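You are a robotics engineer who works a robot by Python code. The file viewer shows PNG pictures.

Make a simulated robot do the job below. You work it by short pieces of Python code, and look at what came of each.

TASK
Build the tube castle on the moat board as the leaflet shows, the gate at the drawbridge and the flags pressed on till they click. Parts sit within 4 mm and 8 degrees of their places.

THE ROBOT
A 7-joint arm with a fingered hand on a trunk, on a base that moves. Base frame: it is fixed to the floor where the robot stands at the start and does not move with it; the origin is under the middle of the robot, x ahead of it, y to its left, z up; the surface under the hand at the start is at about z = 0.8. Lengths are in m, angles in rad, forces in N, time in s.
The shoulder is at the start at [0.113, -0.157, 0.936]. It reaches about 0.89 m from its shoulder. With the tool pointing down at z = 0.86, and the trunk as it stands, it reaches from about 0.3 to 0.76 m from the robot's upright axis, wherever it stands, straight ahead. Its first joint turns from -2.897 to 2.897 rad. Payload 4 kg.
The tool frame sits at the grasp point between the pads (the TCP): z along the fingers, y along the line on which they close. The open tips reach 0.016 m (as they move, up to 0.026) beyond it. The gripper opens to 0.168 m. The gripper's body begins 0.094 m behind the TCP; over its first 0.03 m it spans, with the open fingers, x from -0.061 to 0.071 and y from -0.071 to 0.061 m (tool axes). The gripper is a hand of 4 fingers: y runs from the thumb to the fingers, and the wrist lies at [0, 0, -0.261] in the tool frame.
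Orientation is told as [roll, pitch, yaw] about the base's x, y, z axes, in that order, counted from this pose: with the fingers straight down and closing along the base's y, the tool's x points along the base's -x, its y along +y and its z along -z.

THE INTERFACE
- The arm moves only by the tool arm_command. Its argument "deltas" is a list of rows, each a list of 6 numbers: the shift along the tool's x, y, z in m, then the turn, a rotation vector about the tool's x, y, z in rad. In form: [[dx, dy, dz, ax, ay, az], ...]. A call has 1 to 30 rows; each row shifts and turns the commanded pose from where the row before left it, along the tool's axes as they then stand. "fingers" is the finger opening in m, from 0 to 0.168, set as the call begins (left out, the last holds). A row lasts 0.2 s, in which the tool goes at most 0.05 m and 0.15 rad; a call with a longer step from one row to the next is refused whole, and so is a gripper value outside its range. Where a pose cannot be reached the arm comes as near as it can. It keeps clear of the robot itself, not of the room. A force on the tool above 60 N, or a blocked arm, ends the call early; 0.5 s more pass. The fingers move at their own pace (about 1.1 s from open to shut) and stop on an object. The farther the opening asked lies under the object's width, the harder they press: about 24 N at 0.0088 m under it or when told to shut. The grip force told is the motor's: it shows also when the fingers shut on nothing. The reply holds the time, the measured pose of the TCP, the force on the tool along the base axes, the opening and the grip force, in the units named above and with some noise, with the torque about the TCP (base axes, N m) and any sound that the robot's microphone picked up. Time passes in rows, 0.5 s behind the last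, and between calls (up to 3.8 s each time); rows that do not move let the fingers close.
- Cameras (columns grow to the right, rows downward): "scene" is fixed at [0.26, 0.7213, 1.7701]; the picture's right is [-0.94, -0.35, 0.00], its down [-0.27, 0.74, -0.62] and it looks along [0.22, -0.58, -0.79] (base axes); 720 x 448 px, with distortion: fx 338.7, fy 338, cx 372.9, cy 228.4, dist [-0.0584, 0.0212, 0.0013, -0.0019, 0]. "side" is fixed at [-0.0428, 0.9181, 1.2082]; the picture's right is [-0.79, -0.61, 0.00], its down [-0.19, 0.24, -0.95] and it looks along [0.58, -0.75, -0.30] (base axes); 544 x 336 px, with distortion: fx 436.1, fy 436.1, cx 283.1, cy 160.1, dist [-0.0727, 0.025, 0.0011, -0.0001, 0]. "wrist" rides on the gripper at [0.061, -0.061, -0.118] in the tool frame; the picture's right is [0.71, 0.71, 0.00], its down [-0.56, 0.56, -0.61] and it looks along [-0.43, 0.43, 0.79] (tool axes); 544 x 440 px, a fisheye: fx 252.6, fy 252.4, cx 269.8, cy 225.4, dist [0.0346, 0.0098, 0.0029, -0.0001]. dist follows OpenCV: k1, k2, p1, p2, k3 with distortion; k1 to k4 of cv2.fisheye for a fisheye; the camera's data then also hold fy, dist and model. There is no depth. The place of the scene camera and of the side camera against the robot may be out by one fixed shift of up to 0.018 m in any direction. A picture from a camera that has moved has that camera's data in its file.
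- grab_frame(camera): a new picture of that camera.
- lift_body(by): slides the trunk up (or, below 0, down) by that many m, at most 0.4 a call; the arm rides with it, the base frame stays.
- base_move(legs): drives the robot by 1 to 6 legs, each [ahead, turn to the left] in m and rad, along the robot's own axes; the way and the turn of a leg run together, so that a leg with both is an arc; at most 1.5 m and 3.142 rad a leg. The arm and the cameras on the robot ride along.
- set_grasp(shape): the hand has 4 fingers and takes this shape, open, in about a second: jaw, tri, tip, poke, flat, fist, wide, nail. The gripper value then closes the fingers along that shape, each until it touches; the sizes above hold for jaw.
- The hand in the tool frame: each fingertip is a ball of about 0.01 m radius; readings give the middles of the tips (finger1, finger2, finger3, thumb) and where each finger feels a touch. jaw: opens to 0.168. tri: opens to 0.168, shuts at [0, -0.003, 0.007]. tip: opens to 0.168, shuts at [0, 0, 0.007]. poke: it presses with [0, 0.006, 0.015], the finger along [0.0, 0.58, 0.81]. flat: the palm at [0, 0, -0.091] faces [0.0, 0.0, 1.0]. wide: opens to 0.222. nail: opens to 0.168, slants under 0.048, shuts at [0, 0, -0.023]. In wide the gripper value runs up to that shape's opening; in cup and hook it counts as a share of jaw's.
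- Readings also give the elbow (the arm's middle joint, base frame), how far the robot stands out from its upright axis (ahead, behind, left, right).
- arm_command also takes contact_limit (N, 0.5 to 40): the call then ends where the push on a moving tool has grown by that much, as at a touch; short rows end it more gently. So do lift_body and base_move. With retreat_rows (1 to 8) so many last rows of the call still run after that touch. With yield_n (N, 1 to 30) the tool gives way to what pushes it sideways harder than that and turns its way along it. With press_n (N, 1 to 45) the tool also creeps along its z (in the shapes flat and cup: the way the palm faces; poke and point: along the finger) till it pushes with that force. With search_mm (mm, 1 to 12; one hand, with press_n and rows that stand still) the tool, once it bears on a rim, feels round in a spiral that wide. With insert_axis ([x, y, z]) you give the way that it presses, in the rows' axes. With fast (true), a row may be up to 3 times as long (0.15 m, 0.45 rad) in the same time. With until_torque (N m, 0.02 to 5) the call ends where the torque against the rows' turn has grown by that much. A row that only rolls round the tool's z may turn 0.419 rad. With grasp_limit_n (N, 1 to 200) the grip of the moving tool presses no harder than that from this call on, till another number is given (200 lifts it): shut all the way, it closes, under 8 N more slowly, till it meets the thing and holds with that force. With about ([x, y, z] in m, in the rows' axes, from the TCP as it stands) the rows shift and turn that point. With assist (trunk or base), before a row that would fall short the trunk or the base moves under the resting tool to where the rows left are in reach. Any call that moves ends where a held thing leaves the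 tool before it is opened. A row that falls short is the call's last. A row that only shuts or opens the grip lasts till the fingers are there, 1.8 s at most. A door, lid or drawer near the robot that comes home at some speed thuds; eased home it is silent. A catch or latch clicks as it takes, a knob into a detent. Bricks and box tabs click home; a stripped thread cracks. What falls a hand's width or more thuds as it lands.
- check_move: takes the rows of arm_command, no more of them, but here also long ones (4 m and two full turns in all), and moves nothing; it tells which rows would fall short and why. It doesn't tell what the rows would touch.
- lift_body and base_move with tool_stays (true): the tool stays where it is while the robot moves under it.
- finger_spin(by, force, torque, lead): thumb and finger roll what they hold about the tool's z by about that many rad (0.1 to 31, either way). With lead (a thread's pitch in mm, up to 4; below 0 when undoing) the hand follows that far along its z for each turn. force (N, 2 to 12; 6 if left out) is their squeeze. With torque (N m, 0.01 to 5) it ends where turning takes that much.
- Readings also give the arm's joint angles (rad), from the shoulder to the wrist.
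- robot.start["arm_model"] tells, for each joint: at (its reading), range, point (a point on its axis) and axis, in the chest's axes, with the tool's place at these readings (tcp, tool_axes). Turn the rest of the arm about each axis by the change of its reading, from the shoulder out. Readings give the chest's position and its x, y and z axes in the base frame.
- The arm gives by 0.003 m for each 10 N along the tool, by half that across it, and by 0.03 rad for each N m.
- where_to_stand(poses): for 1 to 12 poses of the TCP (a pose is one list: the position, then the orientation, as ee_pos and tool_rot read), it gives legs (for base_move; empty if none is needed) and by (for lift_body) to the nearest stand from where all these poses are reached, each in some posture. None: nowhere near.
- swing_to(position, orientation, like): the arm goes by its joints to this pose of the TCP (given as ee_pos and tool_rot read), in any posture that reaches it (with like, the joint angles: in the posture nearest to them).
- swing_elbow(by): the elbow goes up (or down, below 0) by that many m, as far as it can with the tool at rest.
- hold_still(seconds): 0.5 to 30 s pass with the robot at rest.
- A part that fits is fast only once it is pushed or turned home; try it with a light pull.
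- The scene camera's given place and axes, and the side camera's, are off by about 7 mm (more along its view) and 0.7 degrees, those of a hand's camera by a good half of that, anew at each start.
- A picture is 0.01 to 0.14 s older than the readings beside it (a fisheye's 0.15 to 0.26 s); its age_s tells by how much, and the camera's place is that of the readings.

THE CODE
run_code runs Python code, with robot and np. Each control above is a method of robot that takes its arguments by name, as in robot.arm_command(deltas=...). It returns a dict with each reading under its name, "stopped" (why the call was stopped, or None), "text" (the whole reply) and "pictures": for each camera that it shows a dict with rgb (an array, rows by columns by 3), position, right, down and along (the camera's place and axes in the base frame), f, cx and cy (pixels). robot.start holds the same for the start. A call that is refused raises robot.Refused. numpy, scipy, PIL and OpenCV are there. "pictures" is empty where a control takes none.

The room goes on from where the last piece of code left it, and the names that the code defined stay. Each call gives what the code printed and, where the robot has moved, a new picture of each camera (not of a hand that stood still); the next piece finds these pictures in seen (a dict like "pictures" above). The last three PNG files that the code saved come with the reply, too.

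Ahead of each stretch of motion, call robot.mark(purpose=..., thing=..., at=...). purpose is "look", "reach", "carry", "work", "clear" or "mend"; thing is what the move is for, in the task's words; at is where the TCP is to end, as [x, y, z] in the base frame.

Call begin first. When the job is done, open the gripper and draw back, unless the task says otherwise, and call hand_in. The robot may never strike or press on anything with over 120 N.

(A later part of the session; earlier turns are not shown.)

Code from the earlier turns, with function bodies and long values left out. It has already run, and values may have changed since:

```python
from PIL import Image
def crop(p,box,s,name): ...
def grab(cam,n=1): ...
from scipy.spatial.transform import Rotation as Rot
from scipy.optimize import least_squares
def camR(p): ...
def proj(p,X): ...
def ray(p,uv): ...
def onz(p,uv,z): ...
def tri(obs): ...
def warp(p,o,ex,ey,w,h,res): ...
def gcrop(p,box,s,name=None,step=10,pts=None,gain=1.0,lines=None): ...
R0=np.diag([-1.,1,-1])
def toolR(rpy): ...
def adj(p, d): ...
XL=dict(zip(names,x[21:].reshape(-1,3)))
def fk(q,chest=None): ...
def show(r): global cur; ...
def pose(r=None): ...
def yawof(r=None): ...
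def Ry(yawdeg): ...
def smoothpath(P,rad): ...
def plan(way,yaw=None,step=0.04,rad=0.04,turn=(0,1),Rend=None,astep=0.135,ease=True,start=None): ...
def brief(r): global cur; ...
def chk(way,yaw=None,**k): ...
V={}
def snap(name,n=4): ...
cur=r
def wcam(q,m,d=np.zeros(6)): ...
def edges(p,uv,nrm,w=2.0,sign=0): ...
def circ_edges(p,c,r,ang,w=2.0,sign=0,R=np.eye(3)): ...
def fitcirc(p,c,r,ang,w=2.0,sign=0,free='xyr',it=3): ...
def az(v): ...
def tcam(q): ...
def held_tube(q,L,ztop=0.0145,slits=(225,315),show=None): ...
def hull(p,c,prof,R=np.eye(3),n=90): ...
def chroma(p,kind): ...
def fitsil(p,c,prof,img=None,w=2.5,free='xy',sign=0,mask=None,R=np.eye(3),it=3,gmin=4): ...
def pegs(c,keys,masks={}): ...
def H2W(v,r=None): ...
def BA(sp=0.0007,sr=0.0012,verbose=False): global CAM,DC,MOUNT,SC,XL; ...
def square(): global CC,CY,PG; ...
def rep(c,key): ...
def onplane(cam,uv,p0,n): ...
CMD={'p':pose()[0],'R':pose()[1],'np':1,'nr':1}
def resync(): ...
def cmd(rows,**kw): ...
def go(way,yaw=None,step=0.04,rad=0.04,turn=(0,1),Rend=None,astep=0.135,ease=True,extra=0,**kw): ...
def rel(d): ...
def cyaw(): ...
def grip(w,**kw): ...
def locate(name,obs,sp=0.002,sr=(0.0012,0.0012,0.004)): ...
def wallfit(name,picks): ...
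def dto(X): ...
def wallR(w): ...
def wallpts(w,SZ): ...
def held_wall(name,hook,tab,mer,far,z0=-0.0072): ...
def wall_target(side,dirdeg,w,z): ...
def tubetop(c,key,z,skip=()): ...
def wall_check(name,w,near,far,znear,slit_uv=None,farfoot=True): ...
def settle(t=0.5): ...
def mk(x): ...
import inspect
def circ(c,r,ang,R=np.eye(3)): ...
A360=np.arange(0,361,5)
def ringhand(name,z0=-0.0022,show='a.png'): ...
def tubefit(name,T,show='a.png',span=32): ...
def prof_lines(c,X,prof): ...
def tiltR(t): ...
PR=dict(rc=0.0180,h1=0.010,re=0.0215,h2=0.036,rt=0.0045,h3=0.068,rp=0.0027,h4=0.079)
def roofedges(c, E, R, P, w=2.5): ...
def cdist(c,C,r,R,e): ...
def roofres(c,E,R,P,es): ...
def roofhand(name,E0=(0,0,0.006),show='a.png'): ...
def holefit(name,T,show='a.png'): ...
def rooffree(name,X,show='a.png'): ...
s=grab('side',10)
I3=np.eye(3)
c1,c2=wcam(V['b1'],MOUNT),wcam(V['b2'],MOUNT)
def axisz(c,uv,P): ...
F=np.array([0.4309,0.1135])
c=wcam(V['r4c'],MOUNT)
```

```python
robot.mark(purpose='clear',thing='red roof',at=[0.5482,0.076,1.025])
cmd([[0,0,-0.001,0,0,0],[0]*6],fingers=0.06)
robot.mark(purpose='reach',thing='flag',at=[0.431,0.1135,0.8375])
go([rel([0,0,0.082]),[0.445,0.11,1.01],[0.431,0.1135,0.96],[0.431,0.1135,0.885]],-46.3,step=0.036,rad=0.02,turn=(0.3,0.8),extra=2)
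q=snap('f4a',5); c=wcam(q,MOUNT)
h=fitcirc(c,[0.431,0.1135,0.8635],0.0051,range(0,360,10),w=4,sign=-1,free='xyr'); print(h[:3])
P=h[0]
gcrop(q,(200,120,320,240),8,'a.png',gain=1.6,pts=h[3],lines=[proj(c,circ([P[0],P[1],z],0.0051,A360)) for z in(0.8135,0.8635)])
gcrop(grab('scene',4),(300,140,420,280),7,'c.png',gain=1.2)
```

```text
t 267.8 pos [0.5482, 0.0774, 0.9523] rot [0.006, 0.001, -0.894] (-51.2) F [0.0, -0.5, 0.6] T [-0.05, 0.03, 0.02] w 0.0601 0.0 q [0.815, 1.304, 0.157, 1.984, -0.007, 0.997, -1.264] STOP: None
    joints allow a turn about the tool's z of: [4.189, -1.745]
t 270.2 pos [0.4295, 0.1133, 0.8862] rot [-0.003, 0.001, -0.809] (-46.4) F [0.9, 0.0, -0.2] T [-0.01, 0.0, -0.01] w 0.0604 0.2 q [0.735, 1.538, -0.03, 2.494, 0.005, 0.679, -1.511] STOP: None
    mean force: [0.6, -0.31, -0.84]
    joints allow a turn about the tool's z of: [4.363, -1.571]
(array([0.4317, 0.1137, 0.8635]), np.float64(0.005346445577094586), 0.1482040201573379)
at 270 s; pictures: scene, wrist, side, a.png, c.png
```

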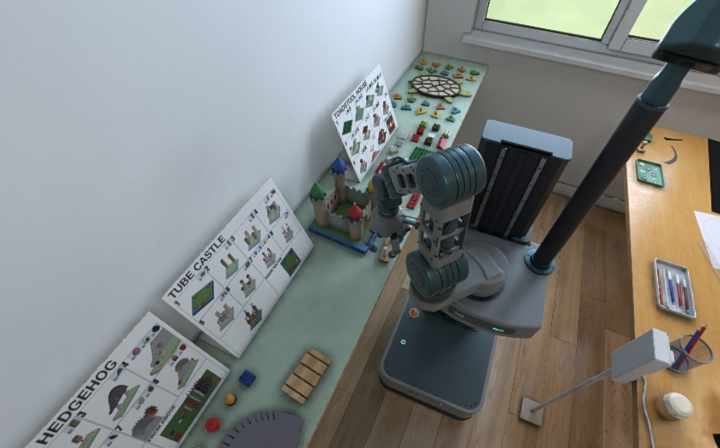

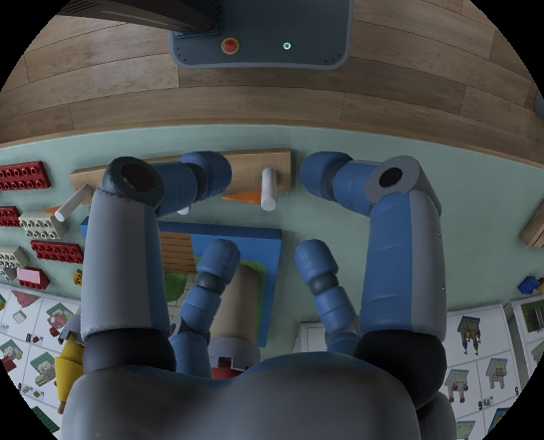

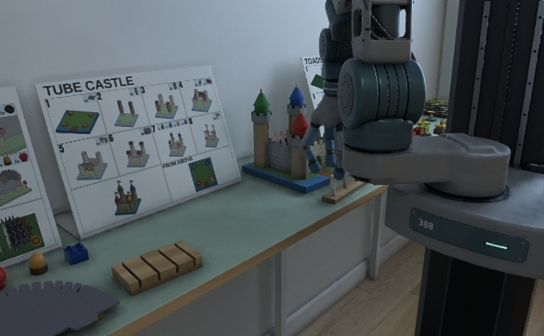

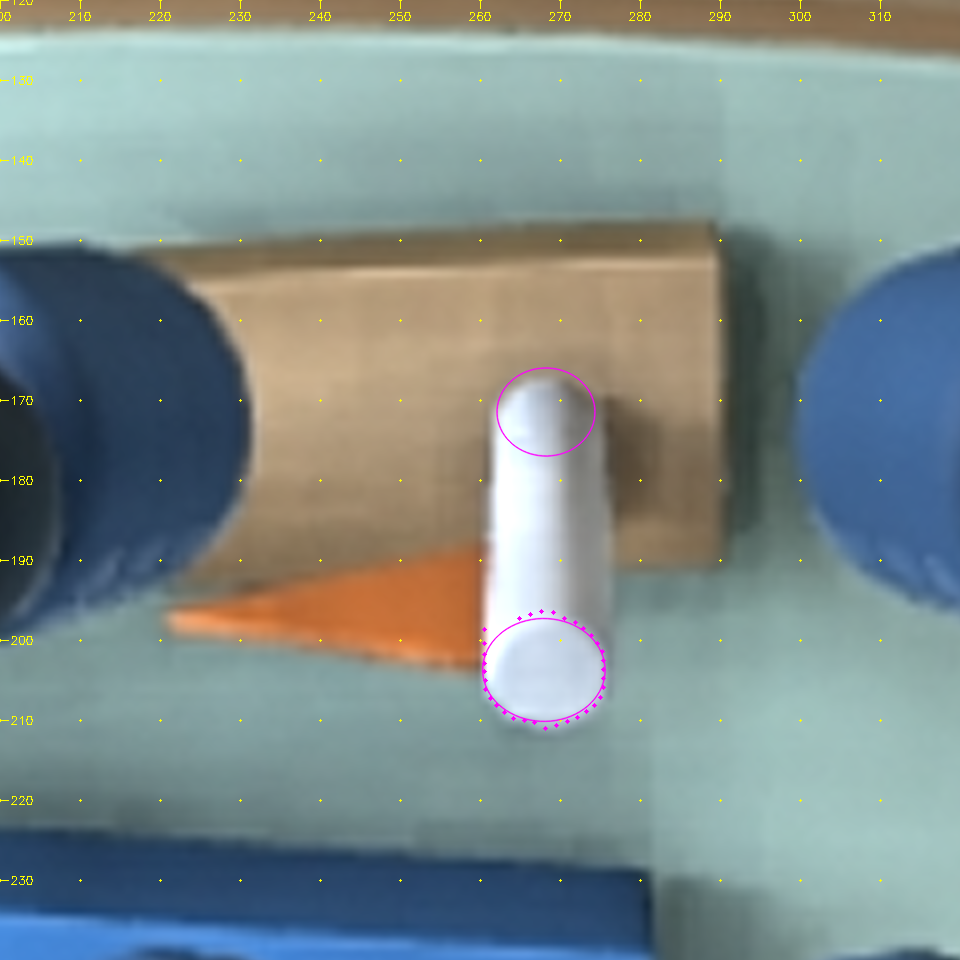

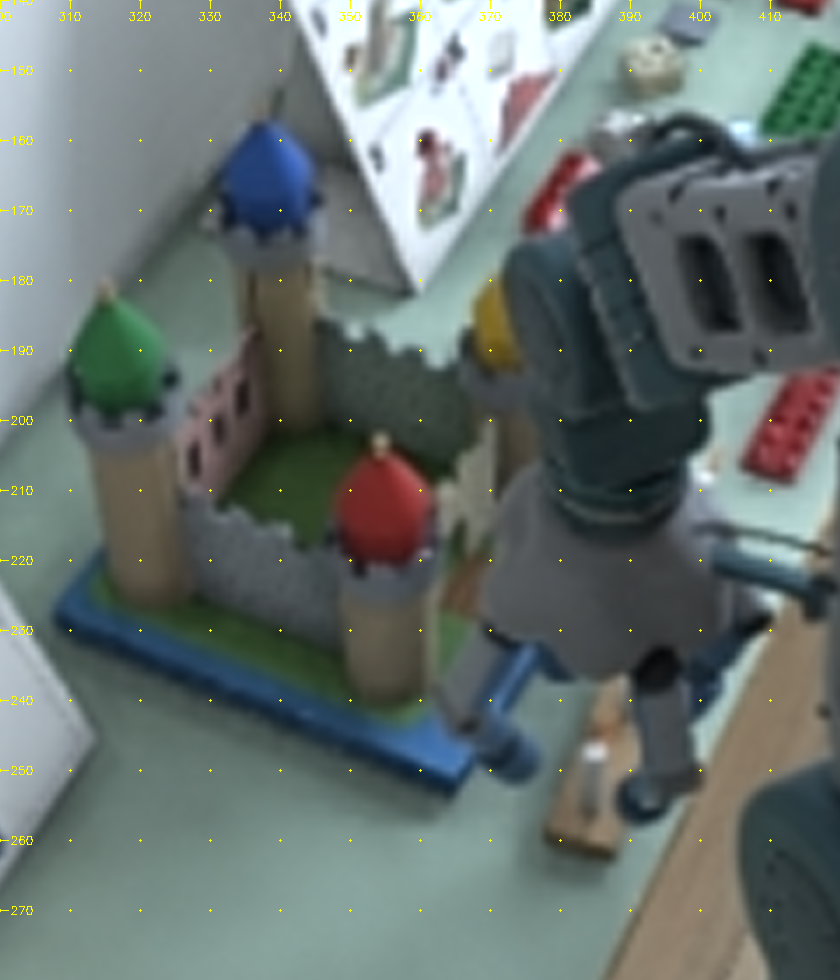

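```python
go([rel(dto([0.4308,0.1137,0.8375]))],-46.3,step=0.016,fingers=0.036,extra=2)
q=snap('f4b',5); c=wcam(q,MOUNT)
h=fitcirc(c,[0.4312,0.1137,0.8645],0.0052,range(0,360,10),w=4,sign=0,free='xyr'); print(h[:3]); P=h[0]
gcrop(q,(195,160,315,280),8,'a.png',gain=1.6,pts=h[3],lines=[proj(c,circ([P[0],P[1],z],0.0052,A360)) for z in(0.8145,0.8645)])
```

```text
t 271.8 pos [0.4335, 0.1116, 0.8366] rot [-0.003, -0.001, -0.809] (-46.4) F [0.0, -0.6, -0.5] T [0.04, 0.01, -0.02] w 0.0357 0.2 q [0.642, 1.621, 0.187, 2.454, 0.003, 0.501, -1.503] STOP: None
    mean force: [-0.35, -0.36, -0.1]
    joints allow a turn about the tool's z of: [4.363, -1.396]
(array([0.4324, 0.1118, 0.8645]), np.float64(0.00528597157209103), 0.1341377698029101)
at 272 s; pictures: scene, wrist, side, a.png
```

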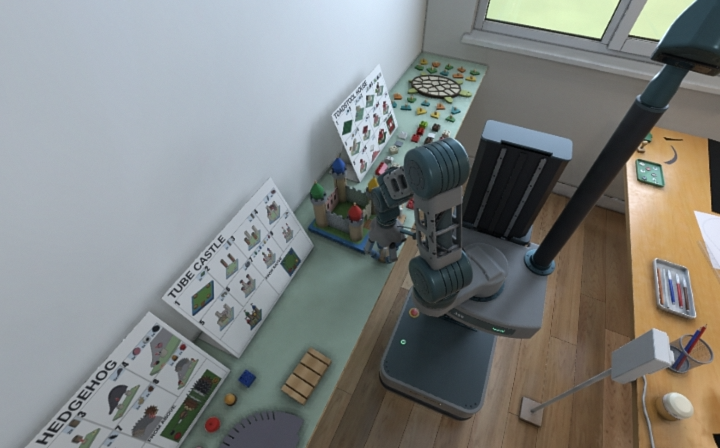

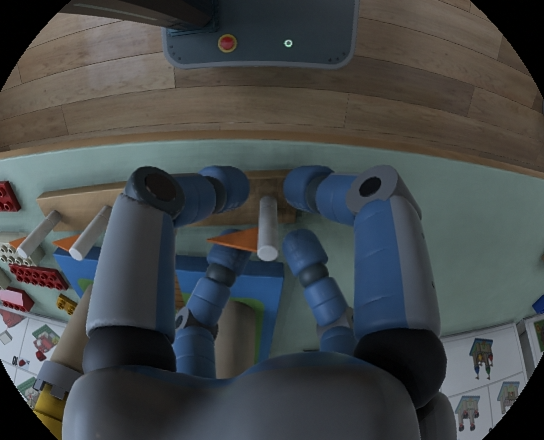

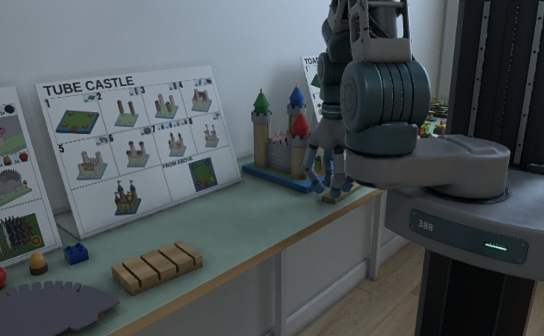

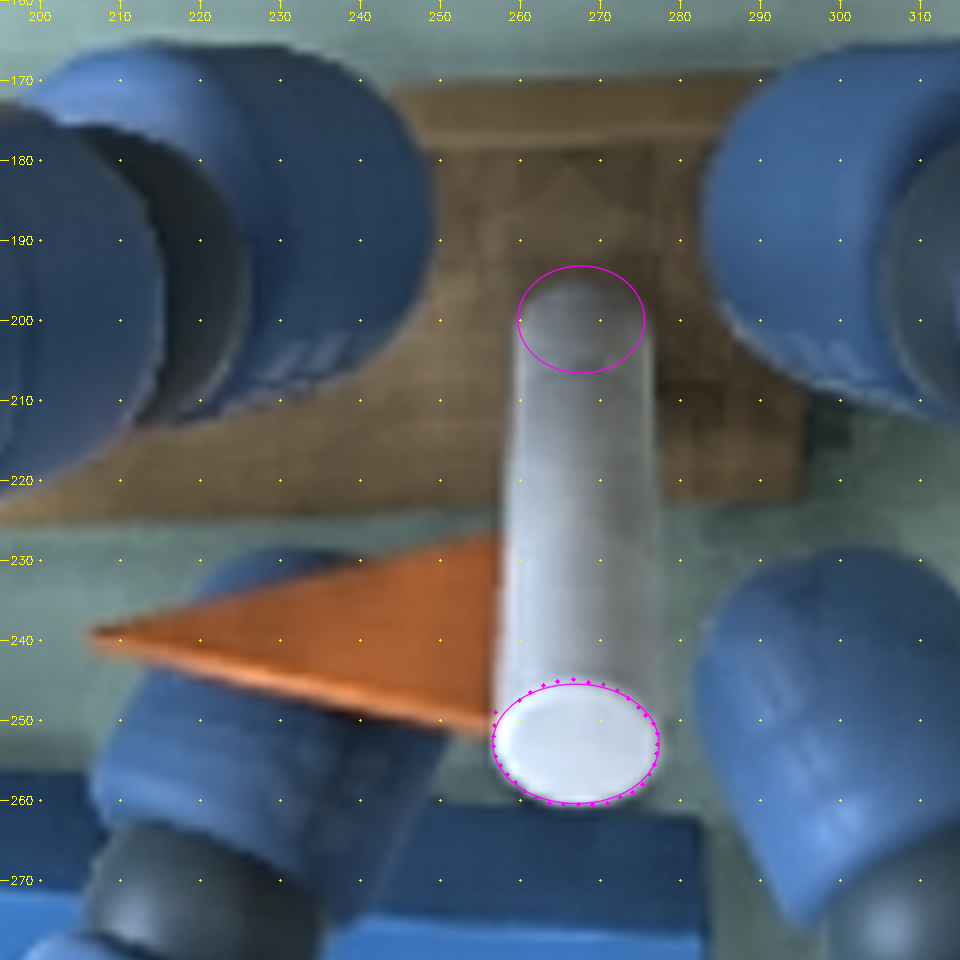

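```python
grip(0.0,grasp_limit_n=16)
print(cur['fingertips']); zg=pose()[0][2]
q=snap('f4c',5); t=tcam(q)
h=fitcirc(t,[0.0003,0.0003,0.863-zg],0.0054,range(0,360,10),w=4,sign=0,free='xyr'); print(h[:3]); P=h[0]
gcrop(q,(195,160,315,280),8,'a.png',gain=1.8,pts=h[3],lines=[proj(t,circ([P[0],P[1],z-zg],0.0054,A360)) for z in(0.8145,0.863)])
```

```text
t 273.3 pos [0.4331, 0.1119, 0.8367] rot [-0.003, -0.001, -0.809] (-46.4) F [-0.9, 0.0, 0.1] T [-0.04, -0.05, 0.02] w 0.0049 11.6 q [0.642, 1.621, 0.187, 2.456, 0.005, 0.501, -1.503] STOP: None
    mean force: [-0.04, -0.18, 0.39]
    touch: [[0.006, 0.0001, 0.0074], [-0.0003, 0.0065, 0.0063], [-0.0049, 0.0003, 0.0061], [0.0001, -0.0056, 0.0068]]
    joints allow a turn about the tool's z of: [4.363, -1.396]
[[0.013, 0.0003, 0.0076], [-0.0007, 0.013, 0.0069], [-0.0115, 0.0005, 0.0063], [0.0, -0.0113, 0.0067]]
(array([0.0012, 0.0009, 0.0263]), np.float64(0.005238755786361268), 0.12200002656705816)
at 273 s; pictures: scene, wrist, side, a.png
```

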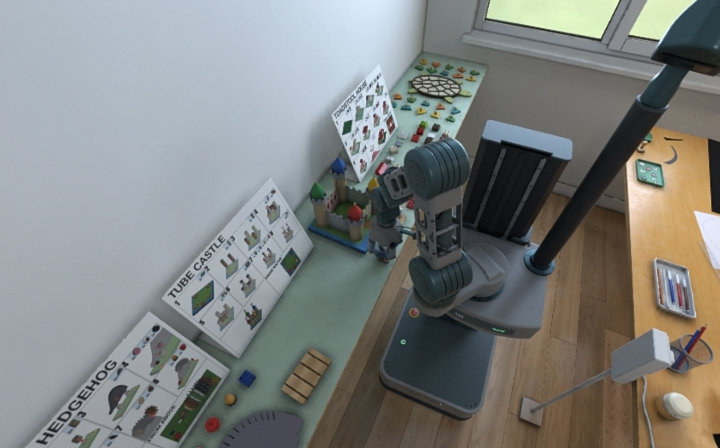

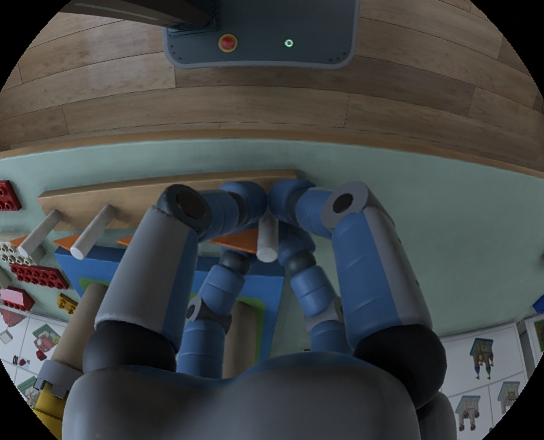

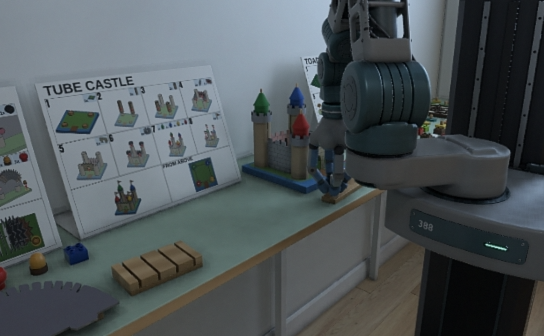

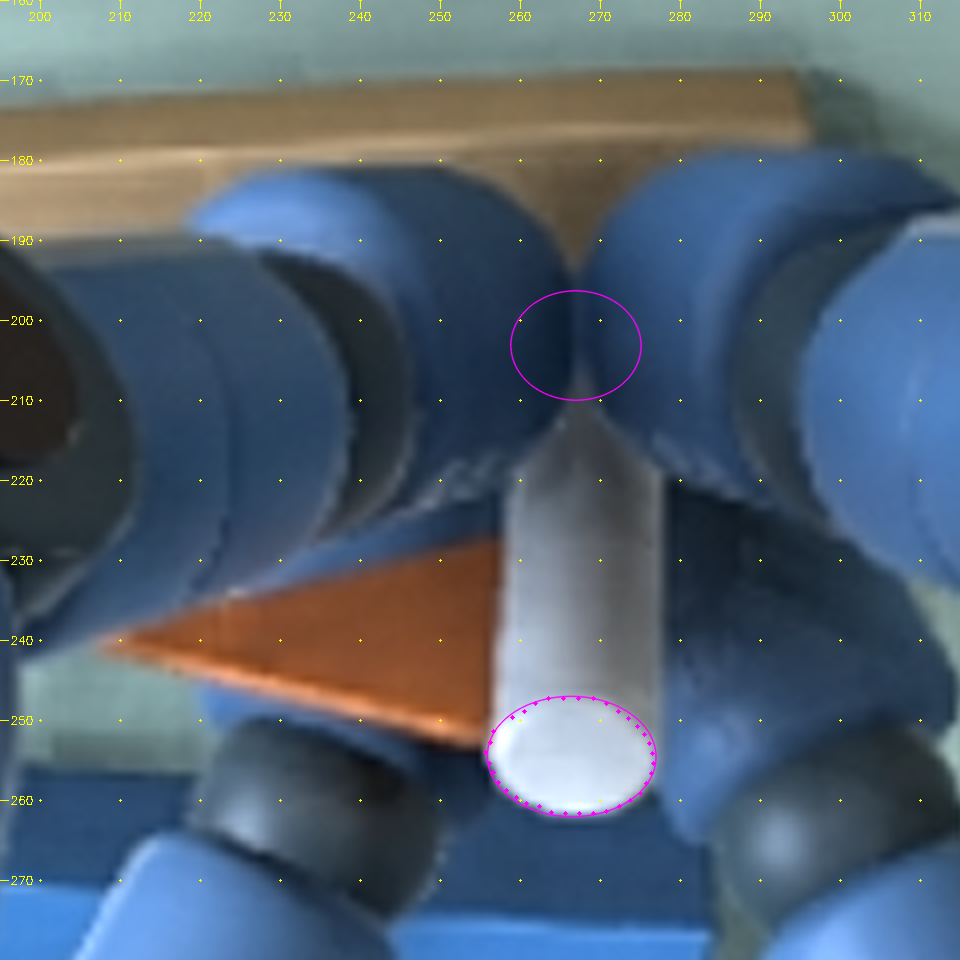

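```python
robot.mark(purpose='carry',thing='flag',at=[0.6838,0.0612,1.043])
go([rel([-0.001,0.001,0.022])],Rend=CMD['R'],step=0.006,contact_limit=4,extra=2)
print(cur['fingertips'])
q=snap('f4d',5); t=tcam(q)
h=fitcirc(t,[0.001,0.001,0.863-zg],0.0054,range(0,360,10),w=4,sign=0,free='xyr'); print(h[:3]); P=h[0]
gcrop(q,(195,145,315,280),7,'a.png',gain=1.8,pts=h[3],lines=[proj(t,circ([P[0],P[1],z-zg],0.0054,A360)) for z in(0.8145,0.863)])
gcrop(grab('side',10),(300,150,370,210),14,'c.png',gain=1.8,step=5)
```

```text
t 274.9 pos [0.4317, 0.1137, 0.8581] rot [-0.003, -0.001, -0.809] (-46.4) F [-1.1, -0.2, 0.1] T [0.0, -0.04, 0.01] w 0.005 10.9 q [0.552, 1.709, 0.154, 2.389, 0.005, 0.599, -1.499] STOP: None
    mean force: [-0.21, 0.42, 0.14]
    touch: [[0.0054, -0.0004, 0.008], [0.0001, 0.0057, 0.0069], [-0.0053, 0.0006, 0.0063], [-0.0001, -0.0046, 0.0078]]
    joints allow a turn about the tool's z of: [4.363, -1.571]
[[0.013, 0.0003, 0.0076], [-0.0007, 0.013, 0.0069], [-0.0115, 0.0005, 0.0063], [0.0, -0.0113, 0.0067]]
(array([0.0021, 0.0017, 0.0263]), np.float64(0.00528816743473839), 0.11827801354502826)
at 275 s; pictures: scene, wrist, side, a.png, c.png
```

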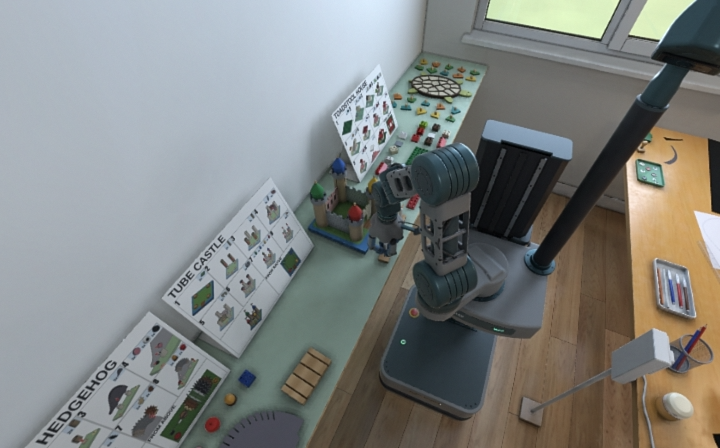

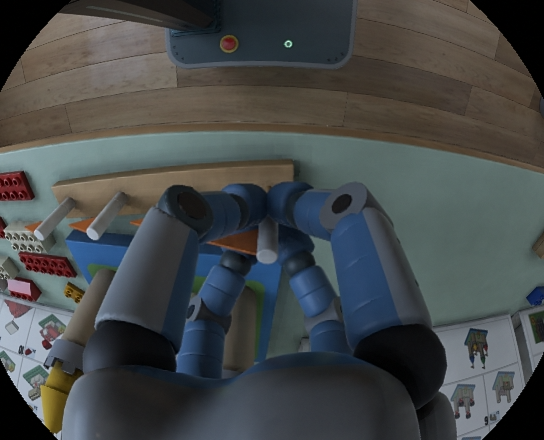

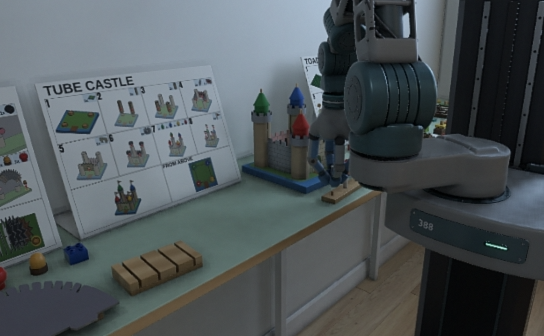

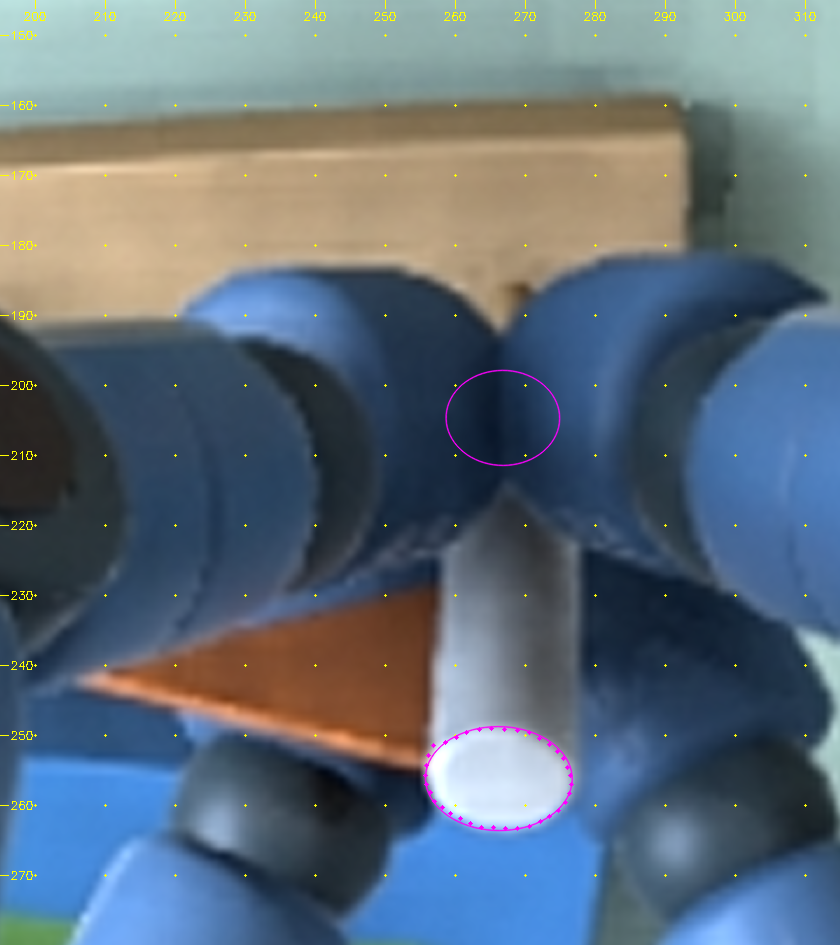

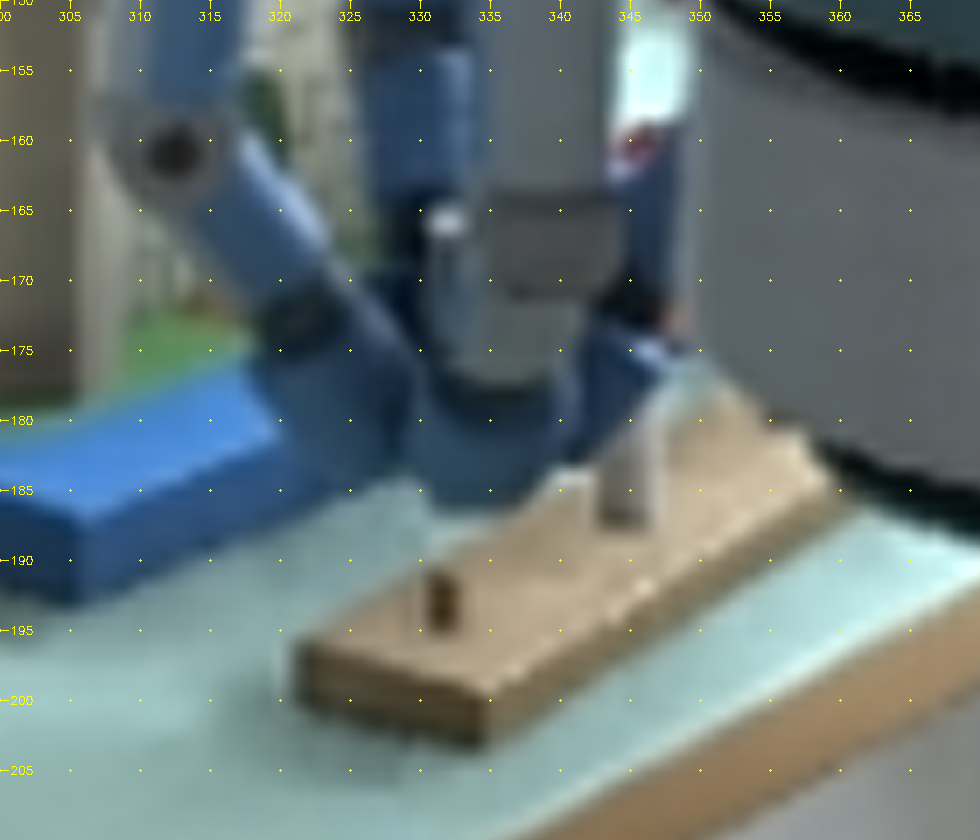

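```python
def blob(p,uv,r=3.2,thr=0.5):
    im=p['f32'].min(2); y,x=np.mgrid[:im.shape[0],:im.shape[1]]; uv=np.array(uv,float)
    for i in range(4):
        m=(x-uv[0])**2+(y-uv[1])**2<r*r; v=im[m]; w=np.clip(v-(v.min()+thr*(v.max()-v.min())),0,None); uv=np.array([(x[m]*w).sum(),(y[m]*w).sum()])/w.sum()
    return uv
s2=grab('side',12); u0=blob(s,(332.6,175.3)); u1=blob(s2,(331.8,165.8)); print(u0,u1)
a=axisz(DC,u0,[0.4313,0.1137]); b=axisz(DC,u1,[0.4325,0.1137]); print(a,b,b-a)
print('hand',pose()[0],'top by wrist',H2W(P))
for dz in (0,0.001,0.002,0.003):
    h=fitcirc(t,P+[-dz*.7,-dz*.7,dz],0.0054,range(0,360,10),w=2,sign=0,free='xyr'); W=H2W(h[0]); print(dz,h[:2],W,proj(DC,W[None])[0]-proj(DC,np.array([[0.4313,0.1137,0.863]]))[0],u1-u0)
# pennant tip
for n,uv in (('f4b',(206.0,239.8)),('f4d',(206.3,242.0))):
    tt=tcam(V[n]); r=ray(tt,np.array([uv]))[0]; print(n,r)
gcrop(V['f4b'],(200,220,285,268),12,'a.png',gain=2.2,step=5); gcrop(V['f4d'],(200,220,285,268),12,'b.png',gain=2.2,step=5)
```

```text
[332.8988 175.371 ] [332.055  165.8027]
[0.4308 0.1134 0.8646] [0.4334 0.1142 0.887 ] [0.0026 0.0008 0.0224]
hand [0.4317 0.1137 0.8581] top by wrist [0.4344 0.1134 0.8844]
0 (array([0.0021, 0.0017, 0.0263]), np.float64(0.005284367325667384)) [0.4344 0.1134 0.8844] [-0.7964 -9.3071] [-0.8438 -9.5684]
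0.001 (array([0.0014, 0.001 , 0.0273]), np.float64(0.005231899108221261)) [0.4334 0.1134 0.8854] [-0.41   -9.6389] [-0.8438 -9.5684]
0.002 (array([0.0007, 0.0003, 0.0283]), np.float64(0.005171199780471826)) [0.4325 0.1135 0.8864] [-0.0253 -9.9704] [-0.8438 -9.5684]
0.003 (array([ 0.    , -0.0004,  0.0293]), np.float64(0.005114450009148082)) [0.4315 0.1135 0.8874] [  0.358  -10.3031] [-0.8438 -9.5684]
f4b [ 0.6246  0.2763 -0.7305]
f4d [ 0.6284  0.2819 -0.725 ]
at 275 s; pictures: a.png, b.png
```

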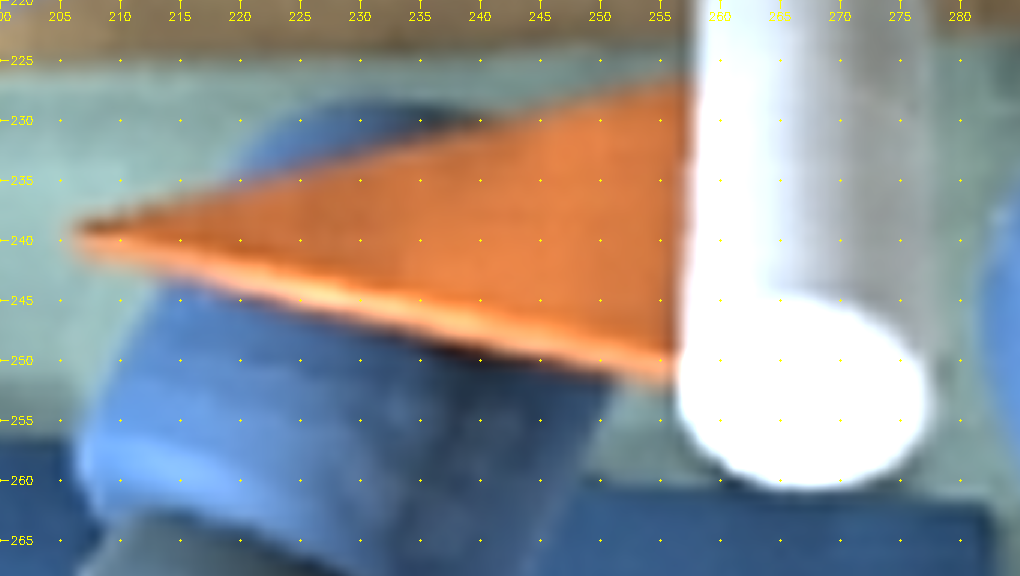

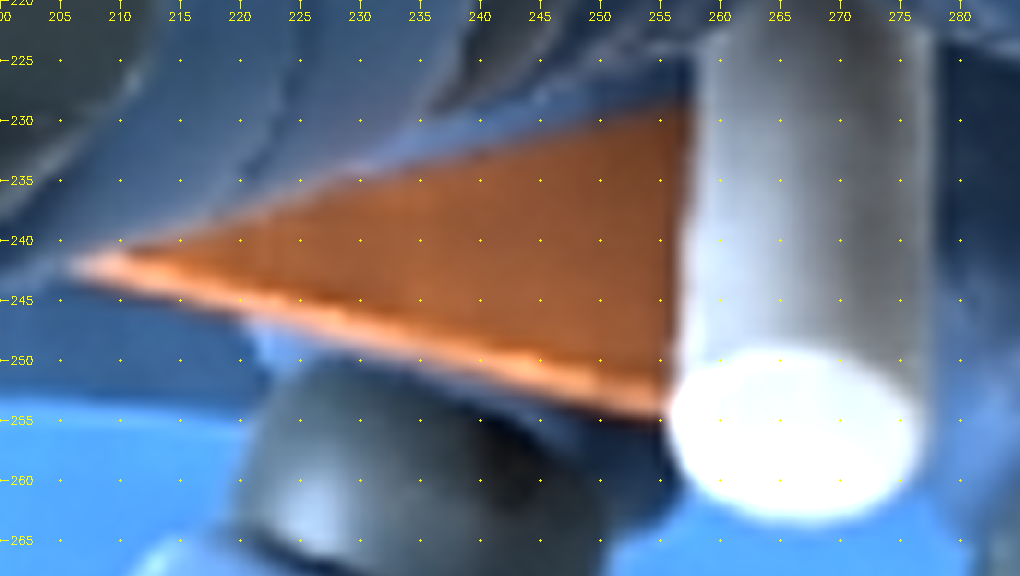

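```python
def plumbR(yaw,a):
    a=np.array(a,float); a/=np.linalg.norm(a); v=np.cross(a,[0,0,1.0]); Q=Rot.from_rotvec(v).as_matrix(); return Ry(yaw)@R0@Q@R0.T
FA=np.array([0.033,0.025,1]); FF=np.array([0.0005,0.0004,-0.0218])
Rg=plumbR(-51.4,FA); print(Rg@R0@FA, R0)
X=np.array([0.6838,0.0612,1.040])-Rg@R0@FF; print(X)
go([[0.434,0.114,1.02],[0.56,0.085,1.075],[X[0],X[1],1.10],X],Rend=Rg,step=0.04,rad=0.025,turn=(0.2,0.8),extra=2)
q=snap('f4h',6); c=wcam(q,MOUNT); t=tcam(q)
h=fitcirc(t,[0.002,0.0017,0.0263],0.0054,range(0,360,10),w=3,sign=0,free='xyr'); print(h[:3]); print('foot',H2W(FF),'top',H2W(h[0]))
D=np.array([0.684,0.0613,0.9625])
L=[proj(c,circ(D+[0,0,z],r,A360)) for r,z in((0.0264,-0.0175),(PR['re'],0.0262),(PR['rt'],0.058),(0.0025,0.069))]
im1=gcrop(q,(220,105,315,215),6,None,gain=2.0,lines=L); im2=gcrop(q,(220,105,315,215),6,None,gain=2.0,step=0)
Image.fromarray(np.hstack([im1,im2])).save('a.png')
gcrop(grab('side',10),(230,50,310,120),12,'c.png',gain=1.5,step=5)
```

```text
[ 0.     -0.      1.0009] [[-1.  0.  0.]
 [ 0.  1.  0.]
 [ 0.  0. -1.]]
[0.6823 0.0616 1.0618]
t 278.3 pos [0.6801, 0.0628, 1.0605] rot [0.022, -0.035, -0.897] (-51.4) F [0.8, -0.2, 1.0] T [-0.03, 0.03, 0.04] w 0.0053 10.6 q [0.939, 1.03, 0.431, 1.211, -0.044, 1.459, -1.073] STOP: None
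    mean force: [0.03, -0.19, -0.68]
    touch: [[0.0067, 0.0009, 0.0069], [-0.0003, 0.0061, 0.0074], [-0.0052, 0.0002, 0.0064], [-0.0001, -0.0046, 0.0069]]
    joints allow a turn about the tool's z of: [4.014, -3.142]
(array([0.0017, 0.002 , 0.0263]), np.float64(0.0053750799977488484), 0.10654644396273974)
foot [0.6816 0.0624 1.0387] top [0.6817 0.063  1.0869]
at 278 s; pictures: scene, wrist, side, a.png, c.png
```

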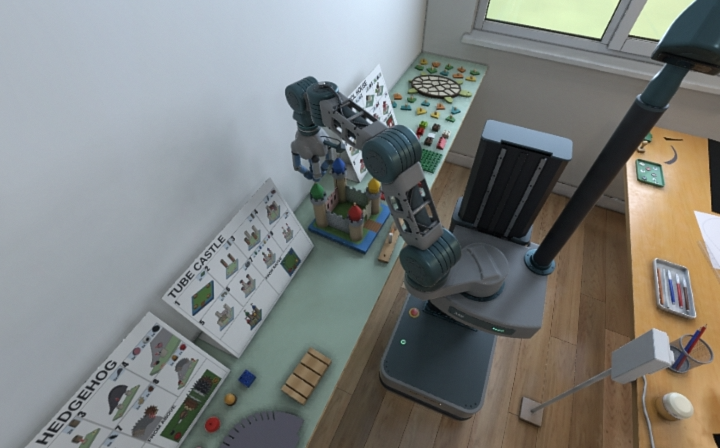

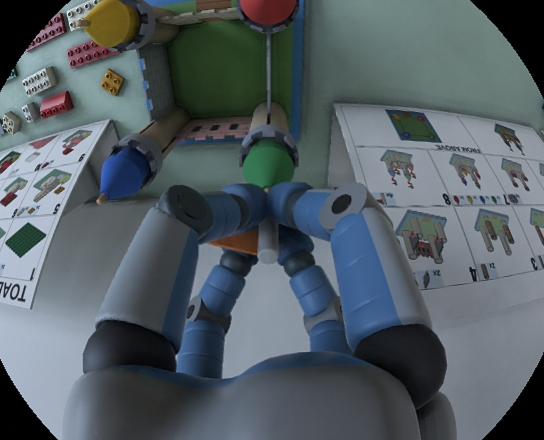

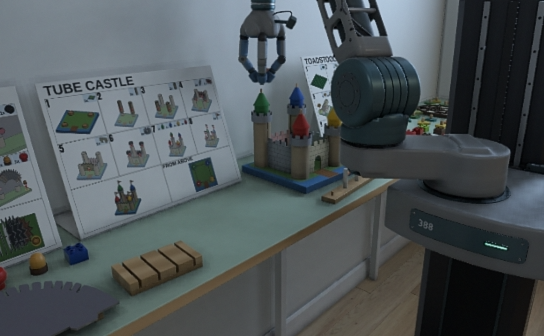

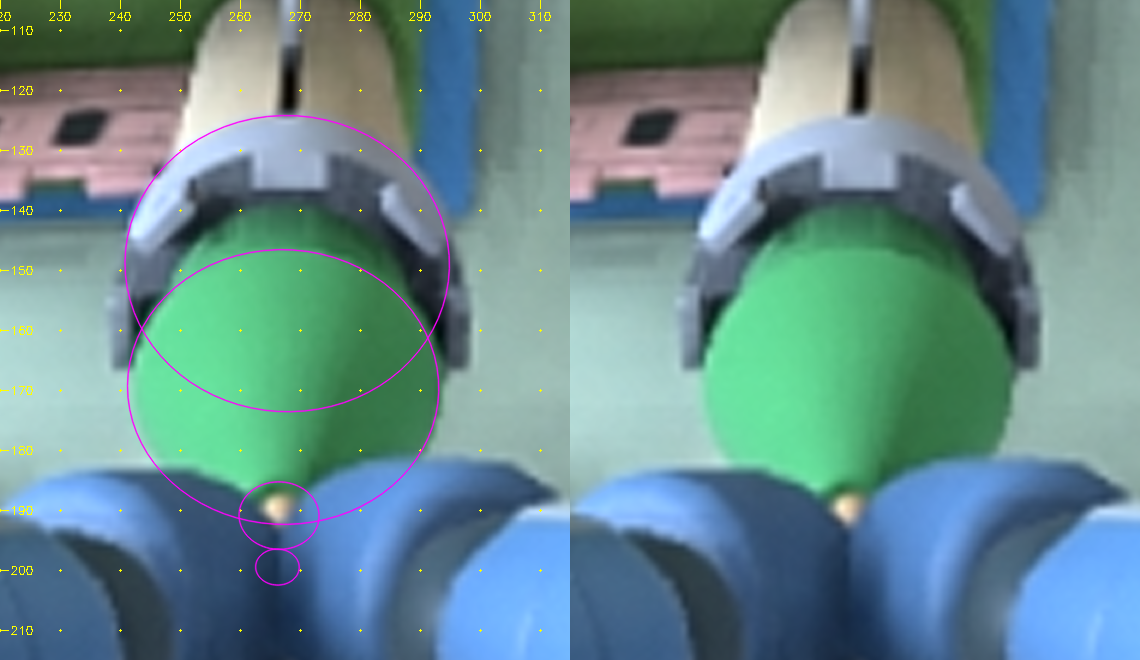

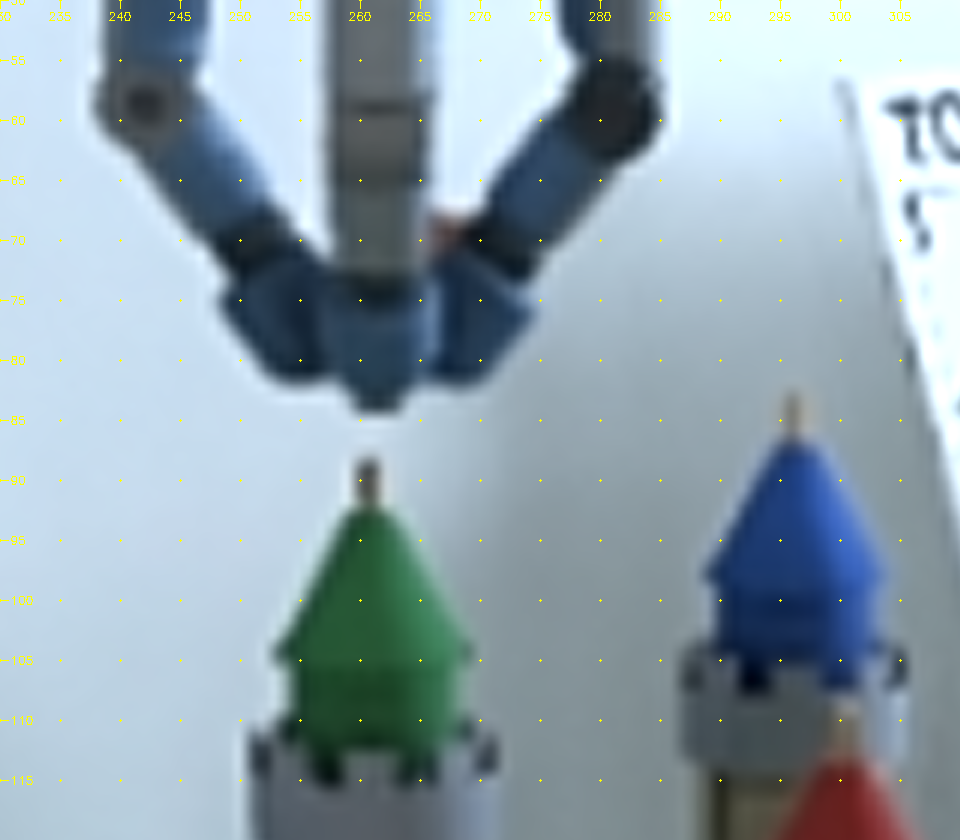

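```python
def colcentre(p,u0,v0,v1,hw=4.5):
    im=p['f32']; out=[]
    for v in range(v0,v1+1):
        us=np.arange(int(round(u0-hw)),int(round(u0+hw))+1); row=im[v,us]; bg=np.linspace(0,1,len(us))[:,None]*(row[-1]-row[0])+row[0]
        w=np.linalg.norm(row-bg,axis=1); w=np.clip(w-0.15*w.max(),0,None); out.append((v,round(float((us*w).sum()/w.sum()),2),round(float(w.sum()))))
    return out
def rooftop(name,D,show='a.png'):
    q=V[name]; c=wcam(q,MOUNT); D=np.array(D,float); a0=np.degrees(np.arctan2(*(c['position']-D)[[1,0]])); ze=D[2]+0.0262
    for it in range(3):
        w=2.5 if it==0 else 1.3
        e1=circ_edges(c,[D[0],D[1],ze],PR['re'],np.r_[a0-108:a0+109:4],w,0); e1=e1[e1[:,1]<179]
        e2=circ_edges(c,D,PR['rc'],np.r_[a0-40:a0+41:4],w,0)
        s=least_squares(lambda x:np.r_[cdist(c,np.r_[x,ze],PR['re'],I3,e1),0.5*cdist(c,np.r_[x,D[2]],PR['rc'],I3,e2)],D[:2],loss='soft_l1',f_scale=0.3,x_scale=0.001,diff_step=1e-5); D[:2]=s.x
    print('roof',D,np.median(np.abs(s.fun)),np.median(s.fun[:len(e1)]),np.median(s.fun[len(e1):]),len(e1),len(e2))
    if show: gcrop(q,(230,125,305,205),10,show,gain=1.8,pts=np.vstack([e1,e2]),lines=[proj(c,circ(D+[0,0,z],r,A360)) for r,z in((PR['rc'],0),(PR['re'],0.0262),(PR['rt'],0.058))])
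    return D
def polefit(name,zt=0.0263,show='b.png'):
    q=V[name]; t=tcam(q); h=fitcirc(t,[0.001,0.001,zt],0.0054,range(0,360,10),w=4,sign=0,free='xyr'); P=h[0]; print('top',h[:3])
    rows=[]
    for v in range(226,248,3):
        uv=np.array([[257.6,v],[277.2,v]],float); e,g,ok=edges(q,uv,np.array([[1,0],[1,0.]]),2.5); m=e.mean(0); X=axisz(t,m,P*0.5); rows.append((v,*np.round(e[:,0],1),round(X[2],4),round((X[1]-X[0])*707,2)))
    print(np.array(rows))
    if show: gcrop(q,(200,205,290,275),10,show,gain=2.0,pts=h[3],step=5)
    return P
D=rooftop('f4h',[0.684,0.0613,0.9625]); P=polefit('f4h')
sd=grab('side',16); print(colcentre(sd,261.5,81,84)); print(colcentre(sd,260.6,88,93))
print('pin pred',proj(DC,np.array([D+[0,0,0.064]])),'foot pred',proj(DC,H2W(FF+[0,0,0.002])[None]))
print('offset',D-H2W(FF))
```

```text
roof [0.6837 0.062  0.9625] 0.1912327732914704 -0.09258729207910923 -0.0036220155273880136 51 21
top (array([0.0017, 0.002 , 0.0263]), np.float64(0.005376617328376422), 0.10524907556629798)
[[226.     258.1    277.8      0.0026   0.54  ]
 [229.     258.1    277.8      0.0054   0.54  ]
 [232.     258.1    277.8      0.0082   0.55  ]
 [235.     258.     277.8      0.0108   0.53  ]
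 [238.     258.     277.8      0.0134   0.53  ]
 [241.     257.8    277.9      0.0159   0.51  ]
 [244.     257.8    278.       0.0183   0.55  ]
 [247.     257.     278.3      0.0207   0.42  ]]
[(81, 261.82, 66), (82, 261.35, 442), (83, 261.4, 634), (84, 261.41, 434)]
[(88, 260.59, 55), (89, 260.57, 189), (90, 260.53, 208), (91, 260.54, 200), (92, 260.61, 185), (93, 260.58, 454)]
pin pred [[260.972   90.0456]] foot pred [[261.464   84.5841]]
offset [ 0.0021 -0.0003 -0.0762]
at 278 s; pictures: a.png, b.png
```

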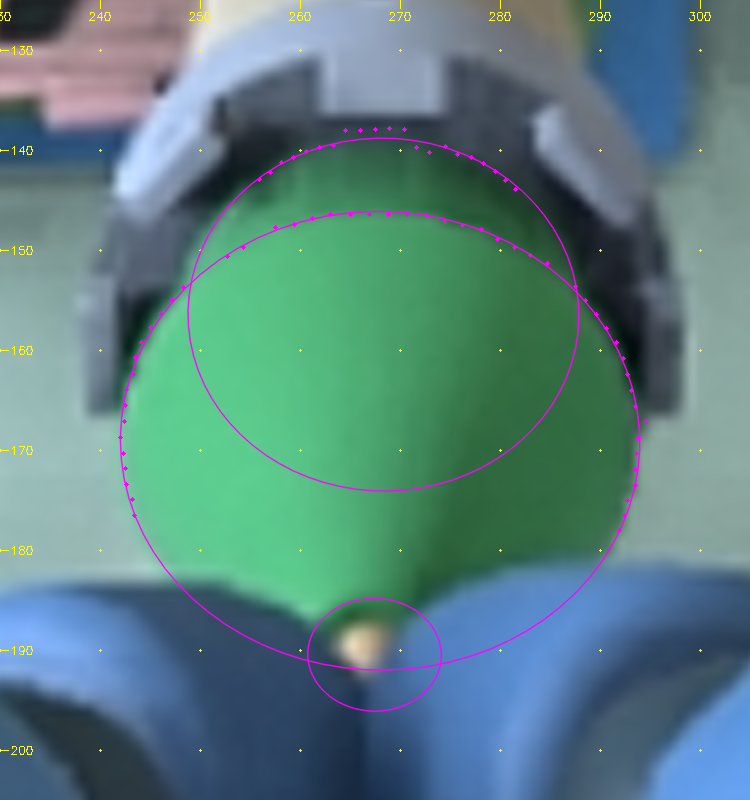

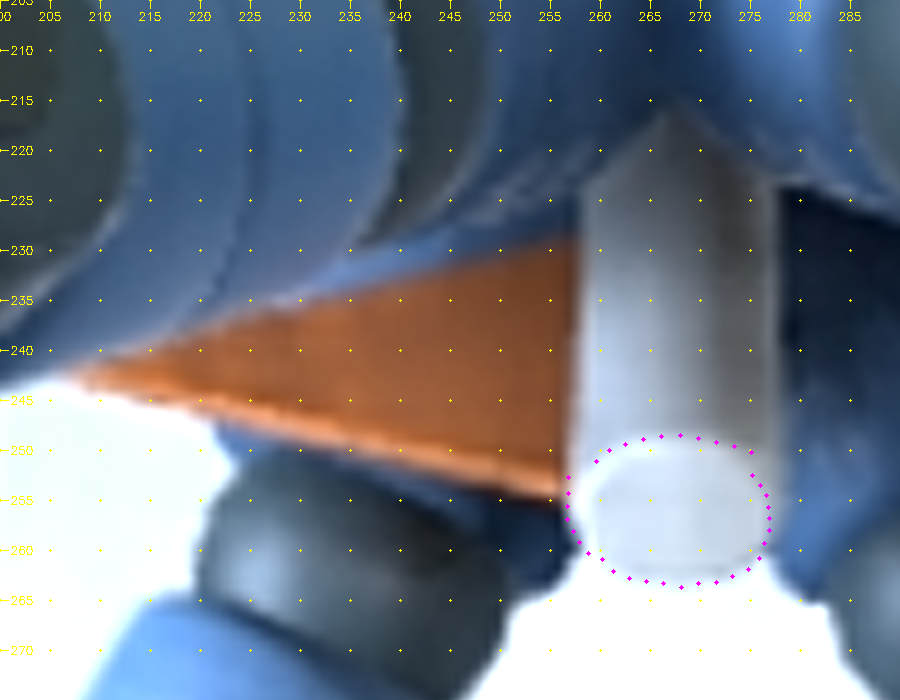

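```python
FF=np.array([-0.0002,0.0005,-0.0215])
go([rel([0.0024,-0.0008,-0.002]),rel([0.0024,-0.0008,-0.007])],Rend=CMD['R'],step=0.004,rad=0.001,extra=2)
q=snap('f4i',6); D=rooftop('f4i',D); print('offset',D-H2W(FF))
sd=grab('side',16); print(colcentre(sd,261,83,87)); print(colcentre(sd,260.6,88,94,hw=5))
gcrop(sd,(240,65,285,105),20,'c.png',gain=1.3,step=5)
```

```text
t 280.0 pos [0.6843, 0.0603, 1.0544] rot [0.022, -0.035, -0.897] (-51.4) F [-0.2, -0.1, 0.0] T [0.01, 0.0, -0.03] w 0.0054 11.3 q [0.942, 1.023, 0.447, 1.206, -0.038, 1.447, -1.077] STOP: None
    mean force: [-0.22, 0.29, 0.01]
    touch: [[0.0053, -0.0005, 0.0073], [0.0001, 0.0063, 0.0059], [-0.0057, 0.0004, 0.0053], [-0.0002, -0.004, 0.0074]]
    joints allow a turn about the tool's z of: [4.014, -3.142]
roof [0.6837 0.0609 0.9625] 0.1934262583919951 -0.04765492434861126 -0.045943482163539516 52 19
offset [-0.0017  0.0005 -0.0704]
[(83, 263.15, 82), (84, 260.38, 457), (85, 260.64, 621), (86, 260.47, 330), (87, 261.11, 35)]
[(88, 260.6, 57), (89, 260.58, 197), (90, 260.54, 213), (91, 260.55, 206), (92, 260.65, 195), (93, 260.59, 463), (94, 260.53, 627)]
at 280 s; pictures: scene, wrist, side, a.png, c.png
```

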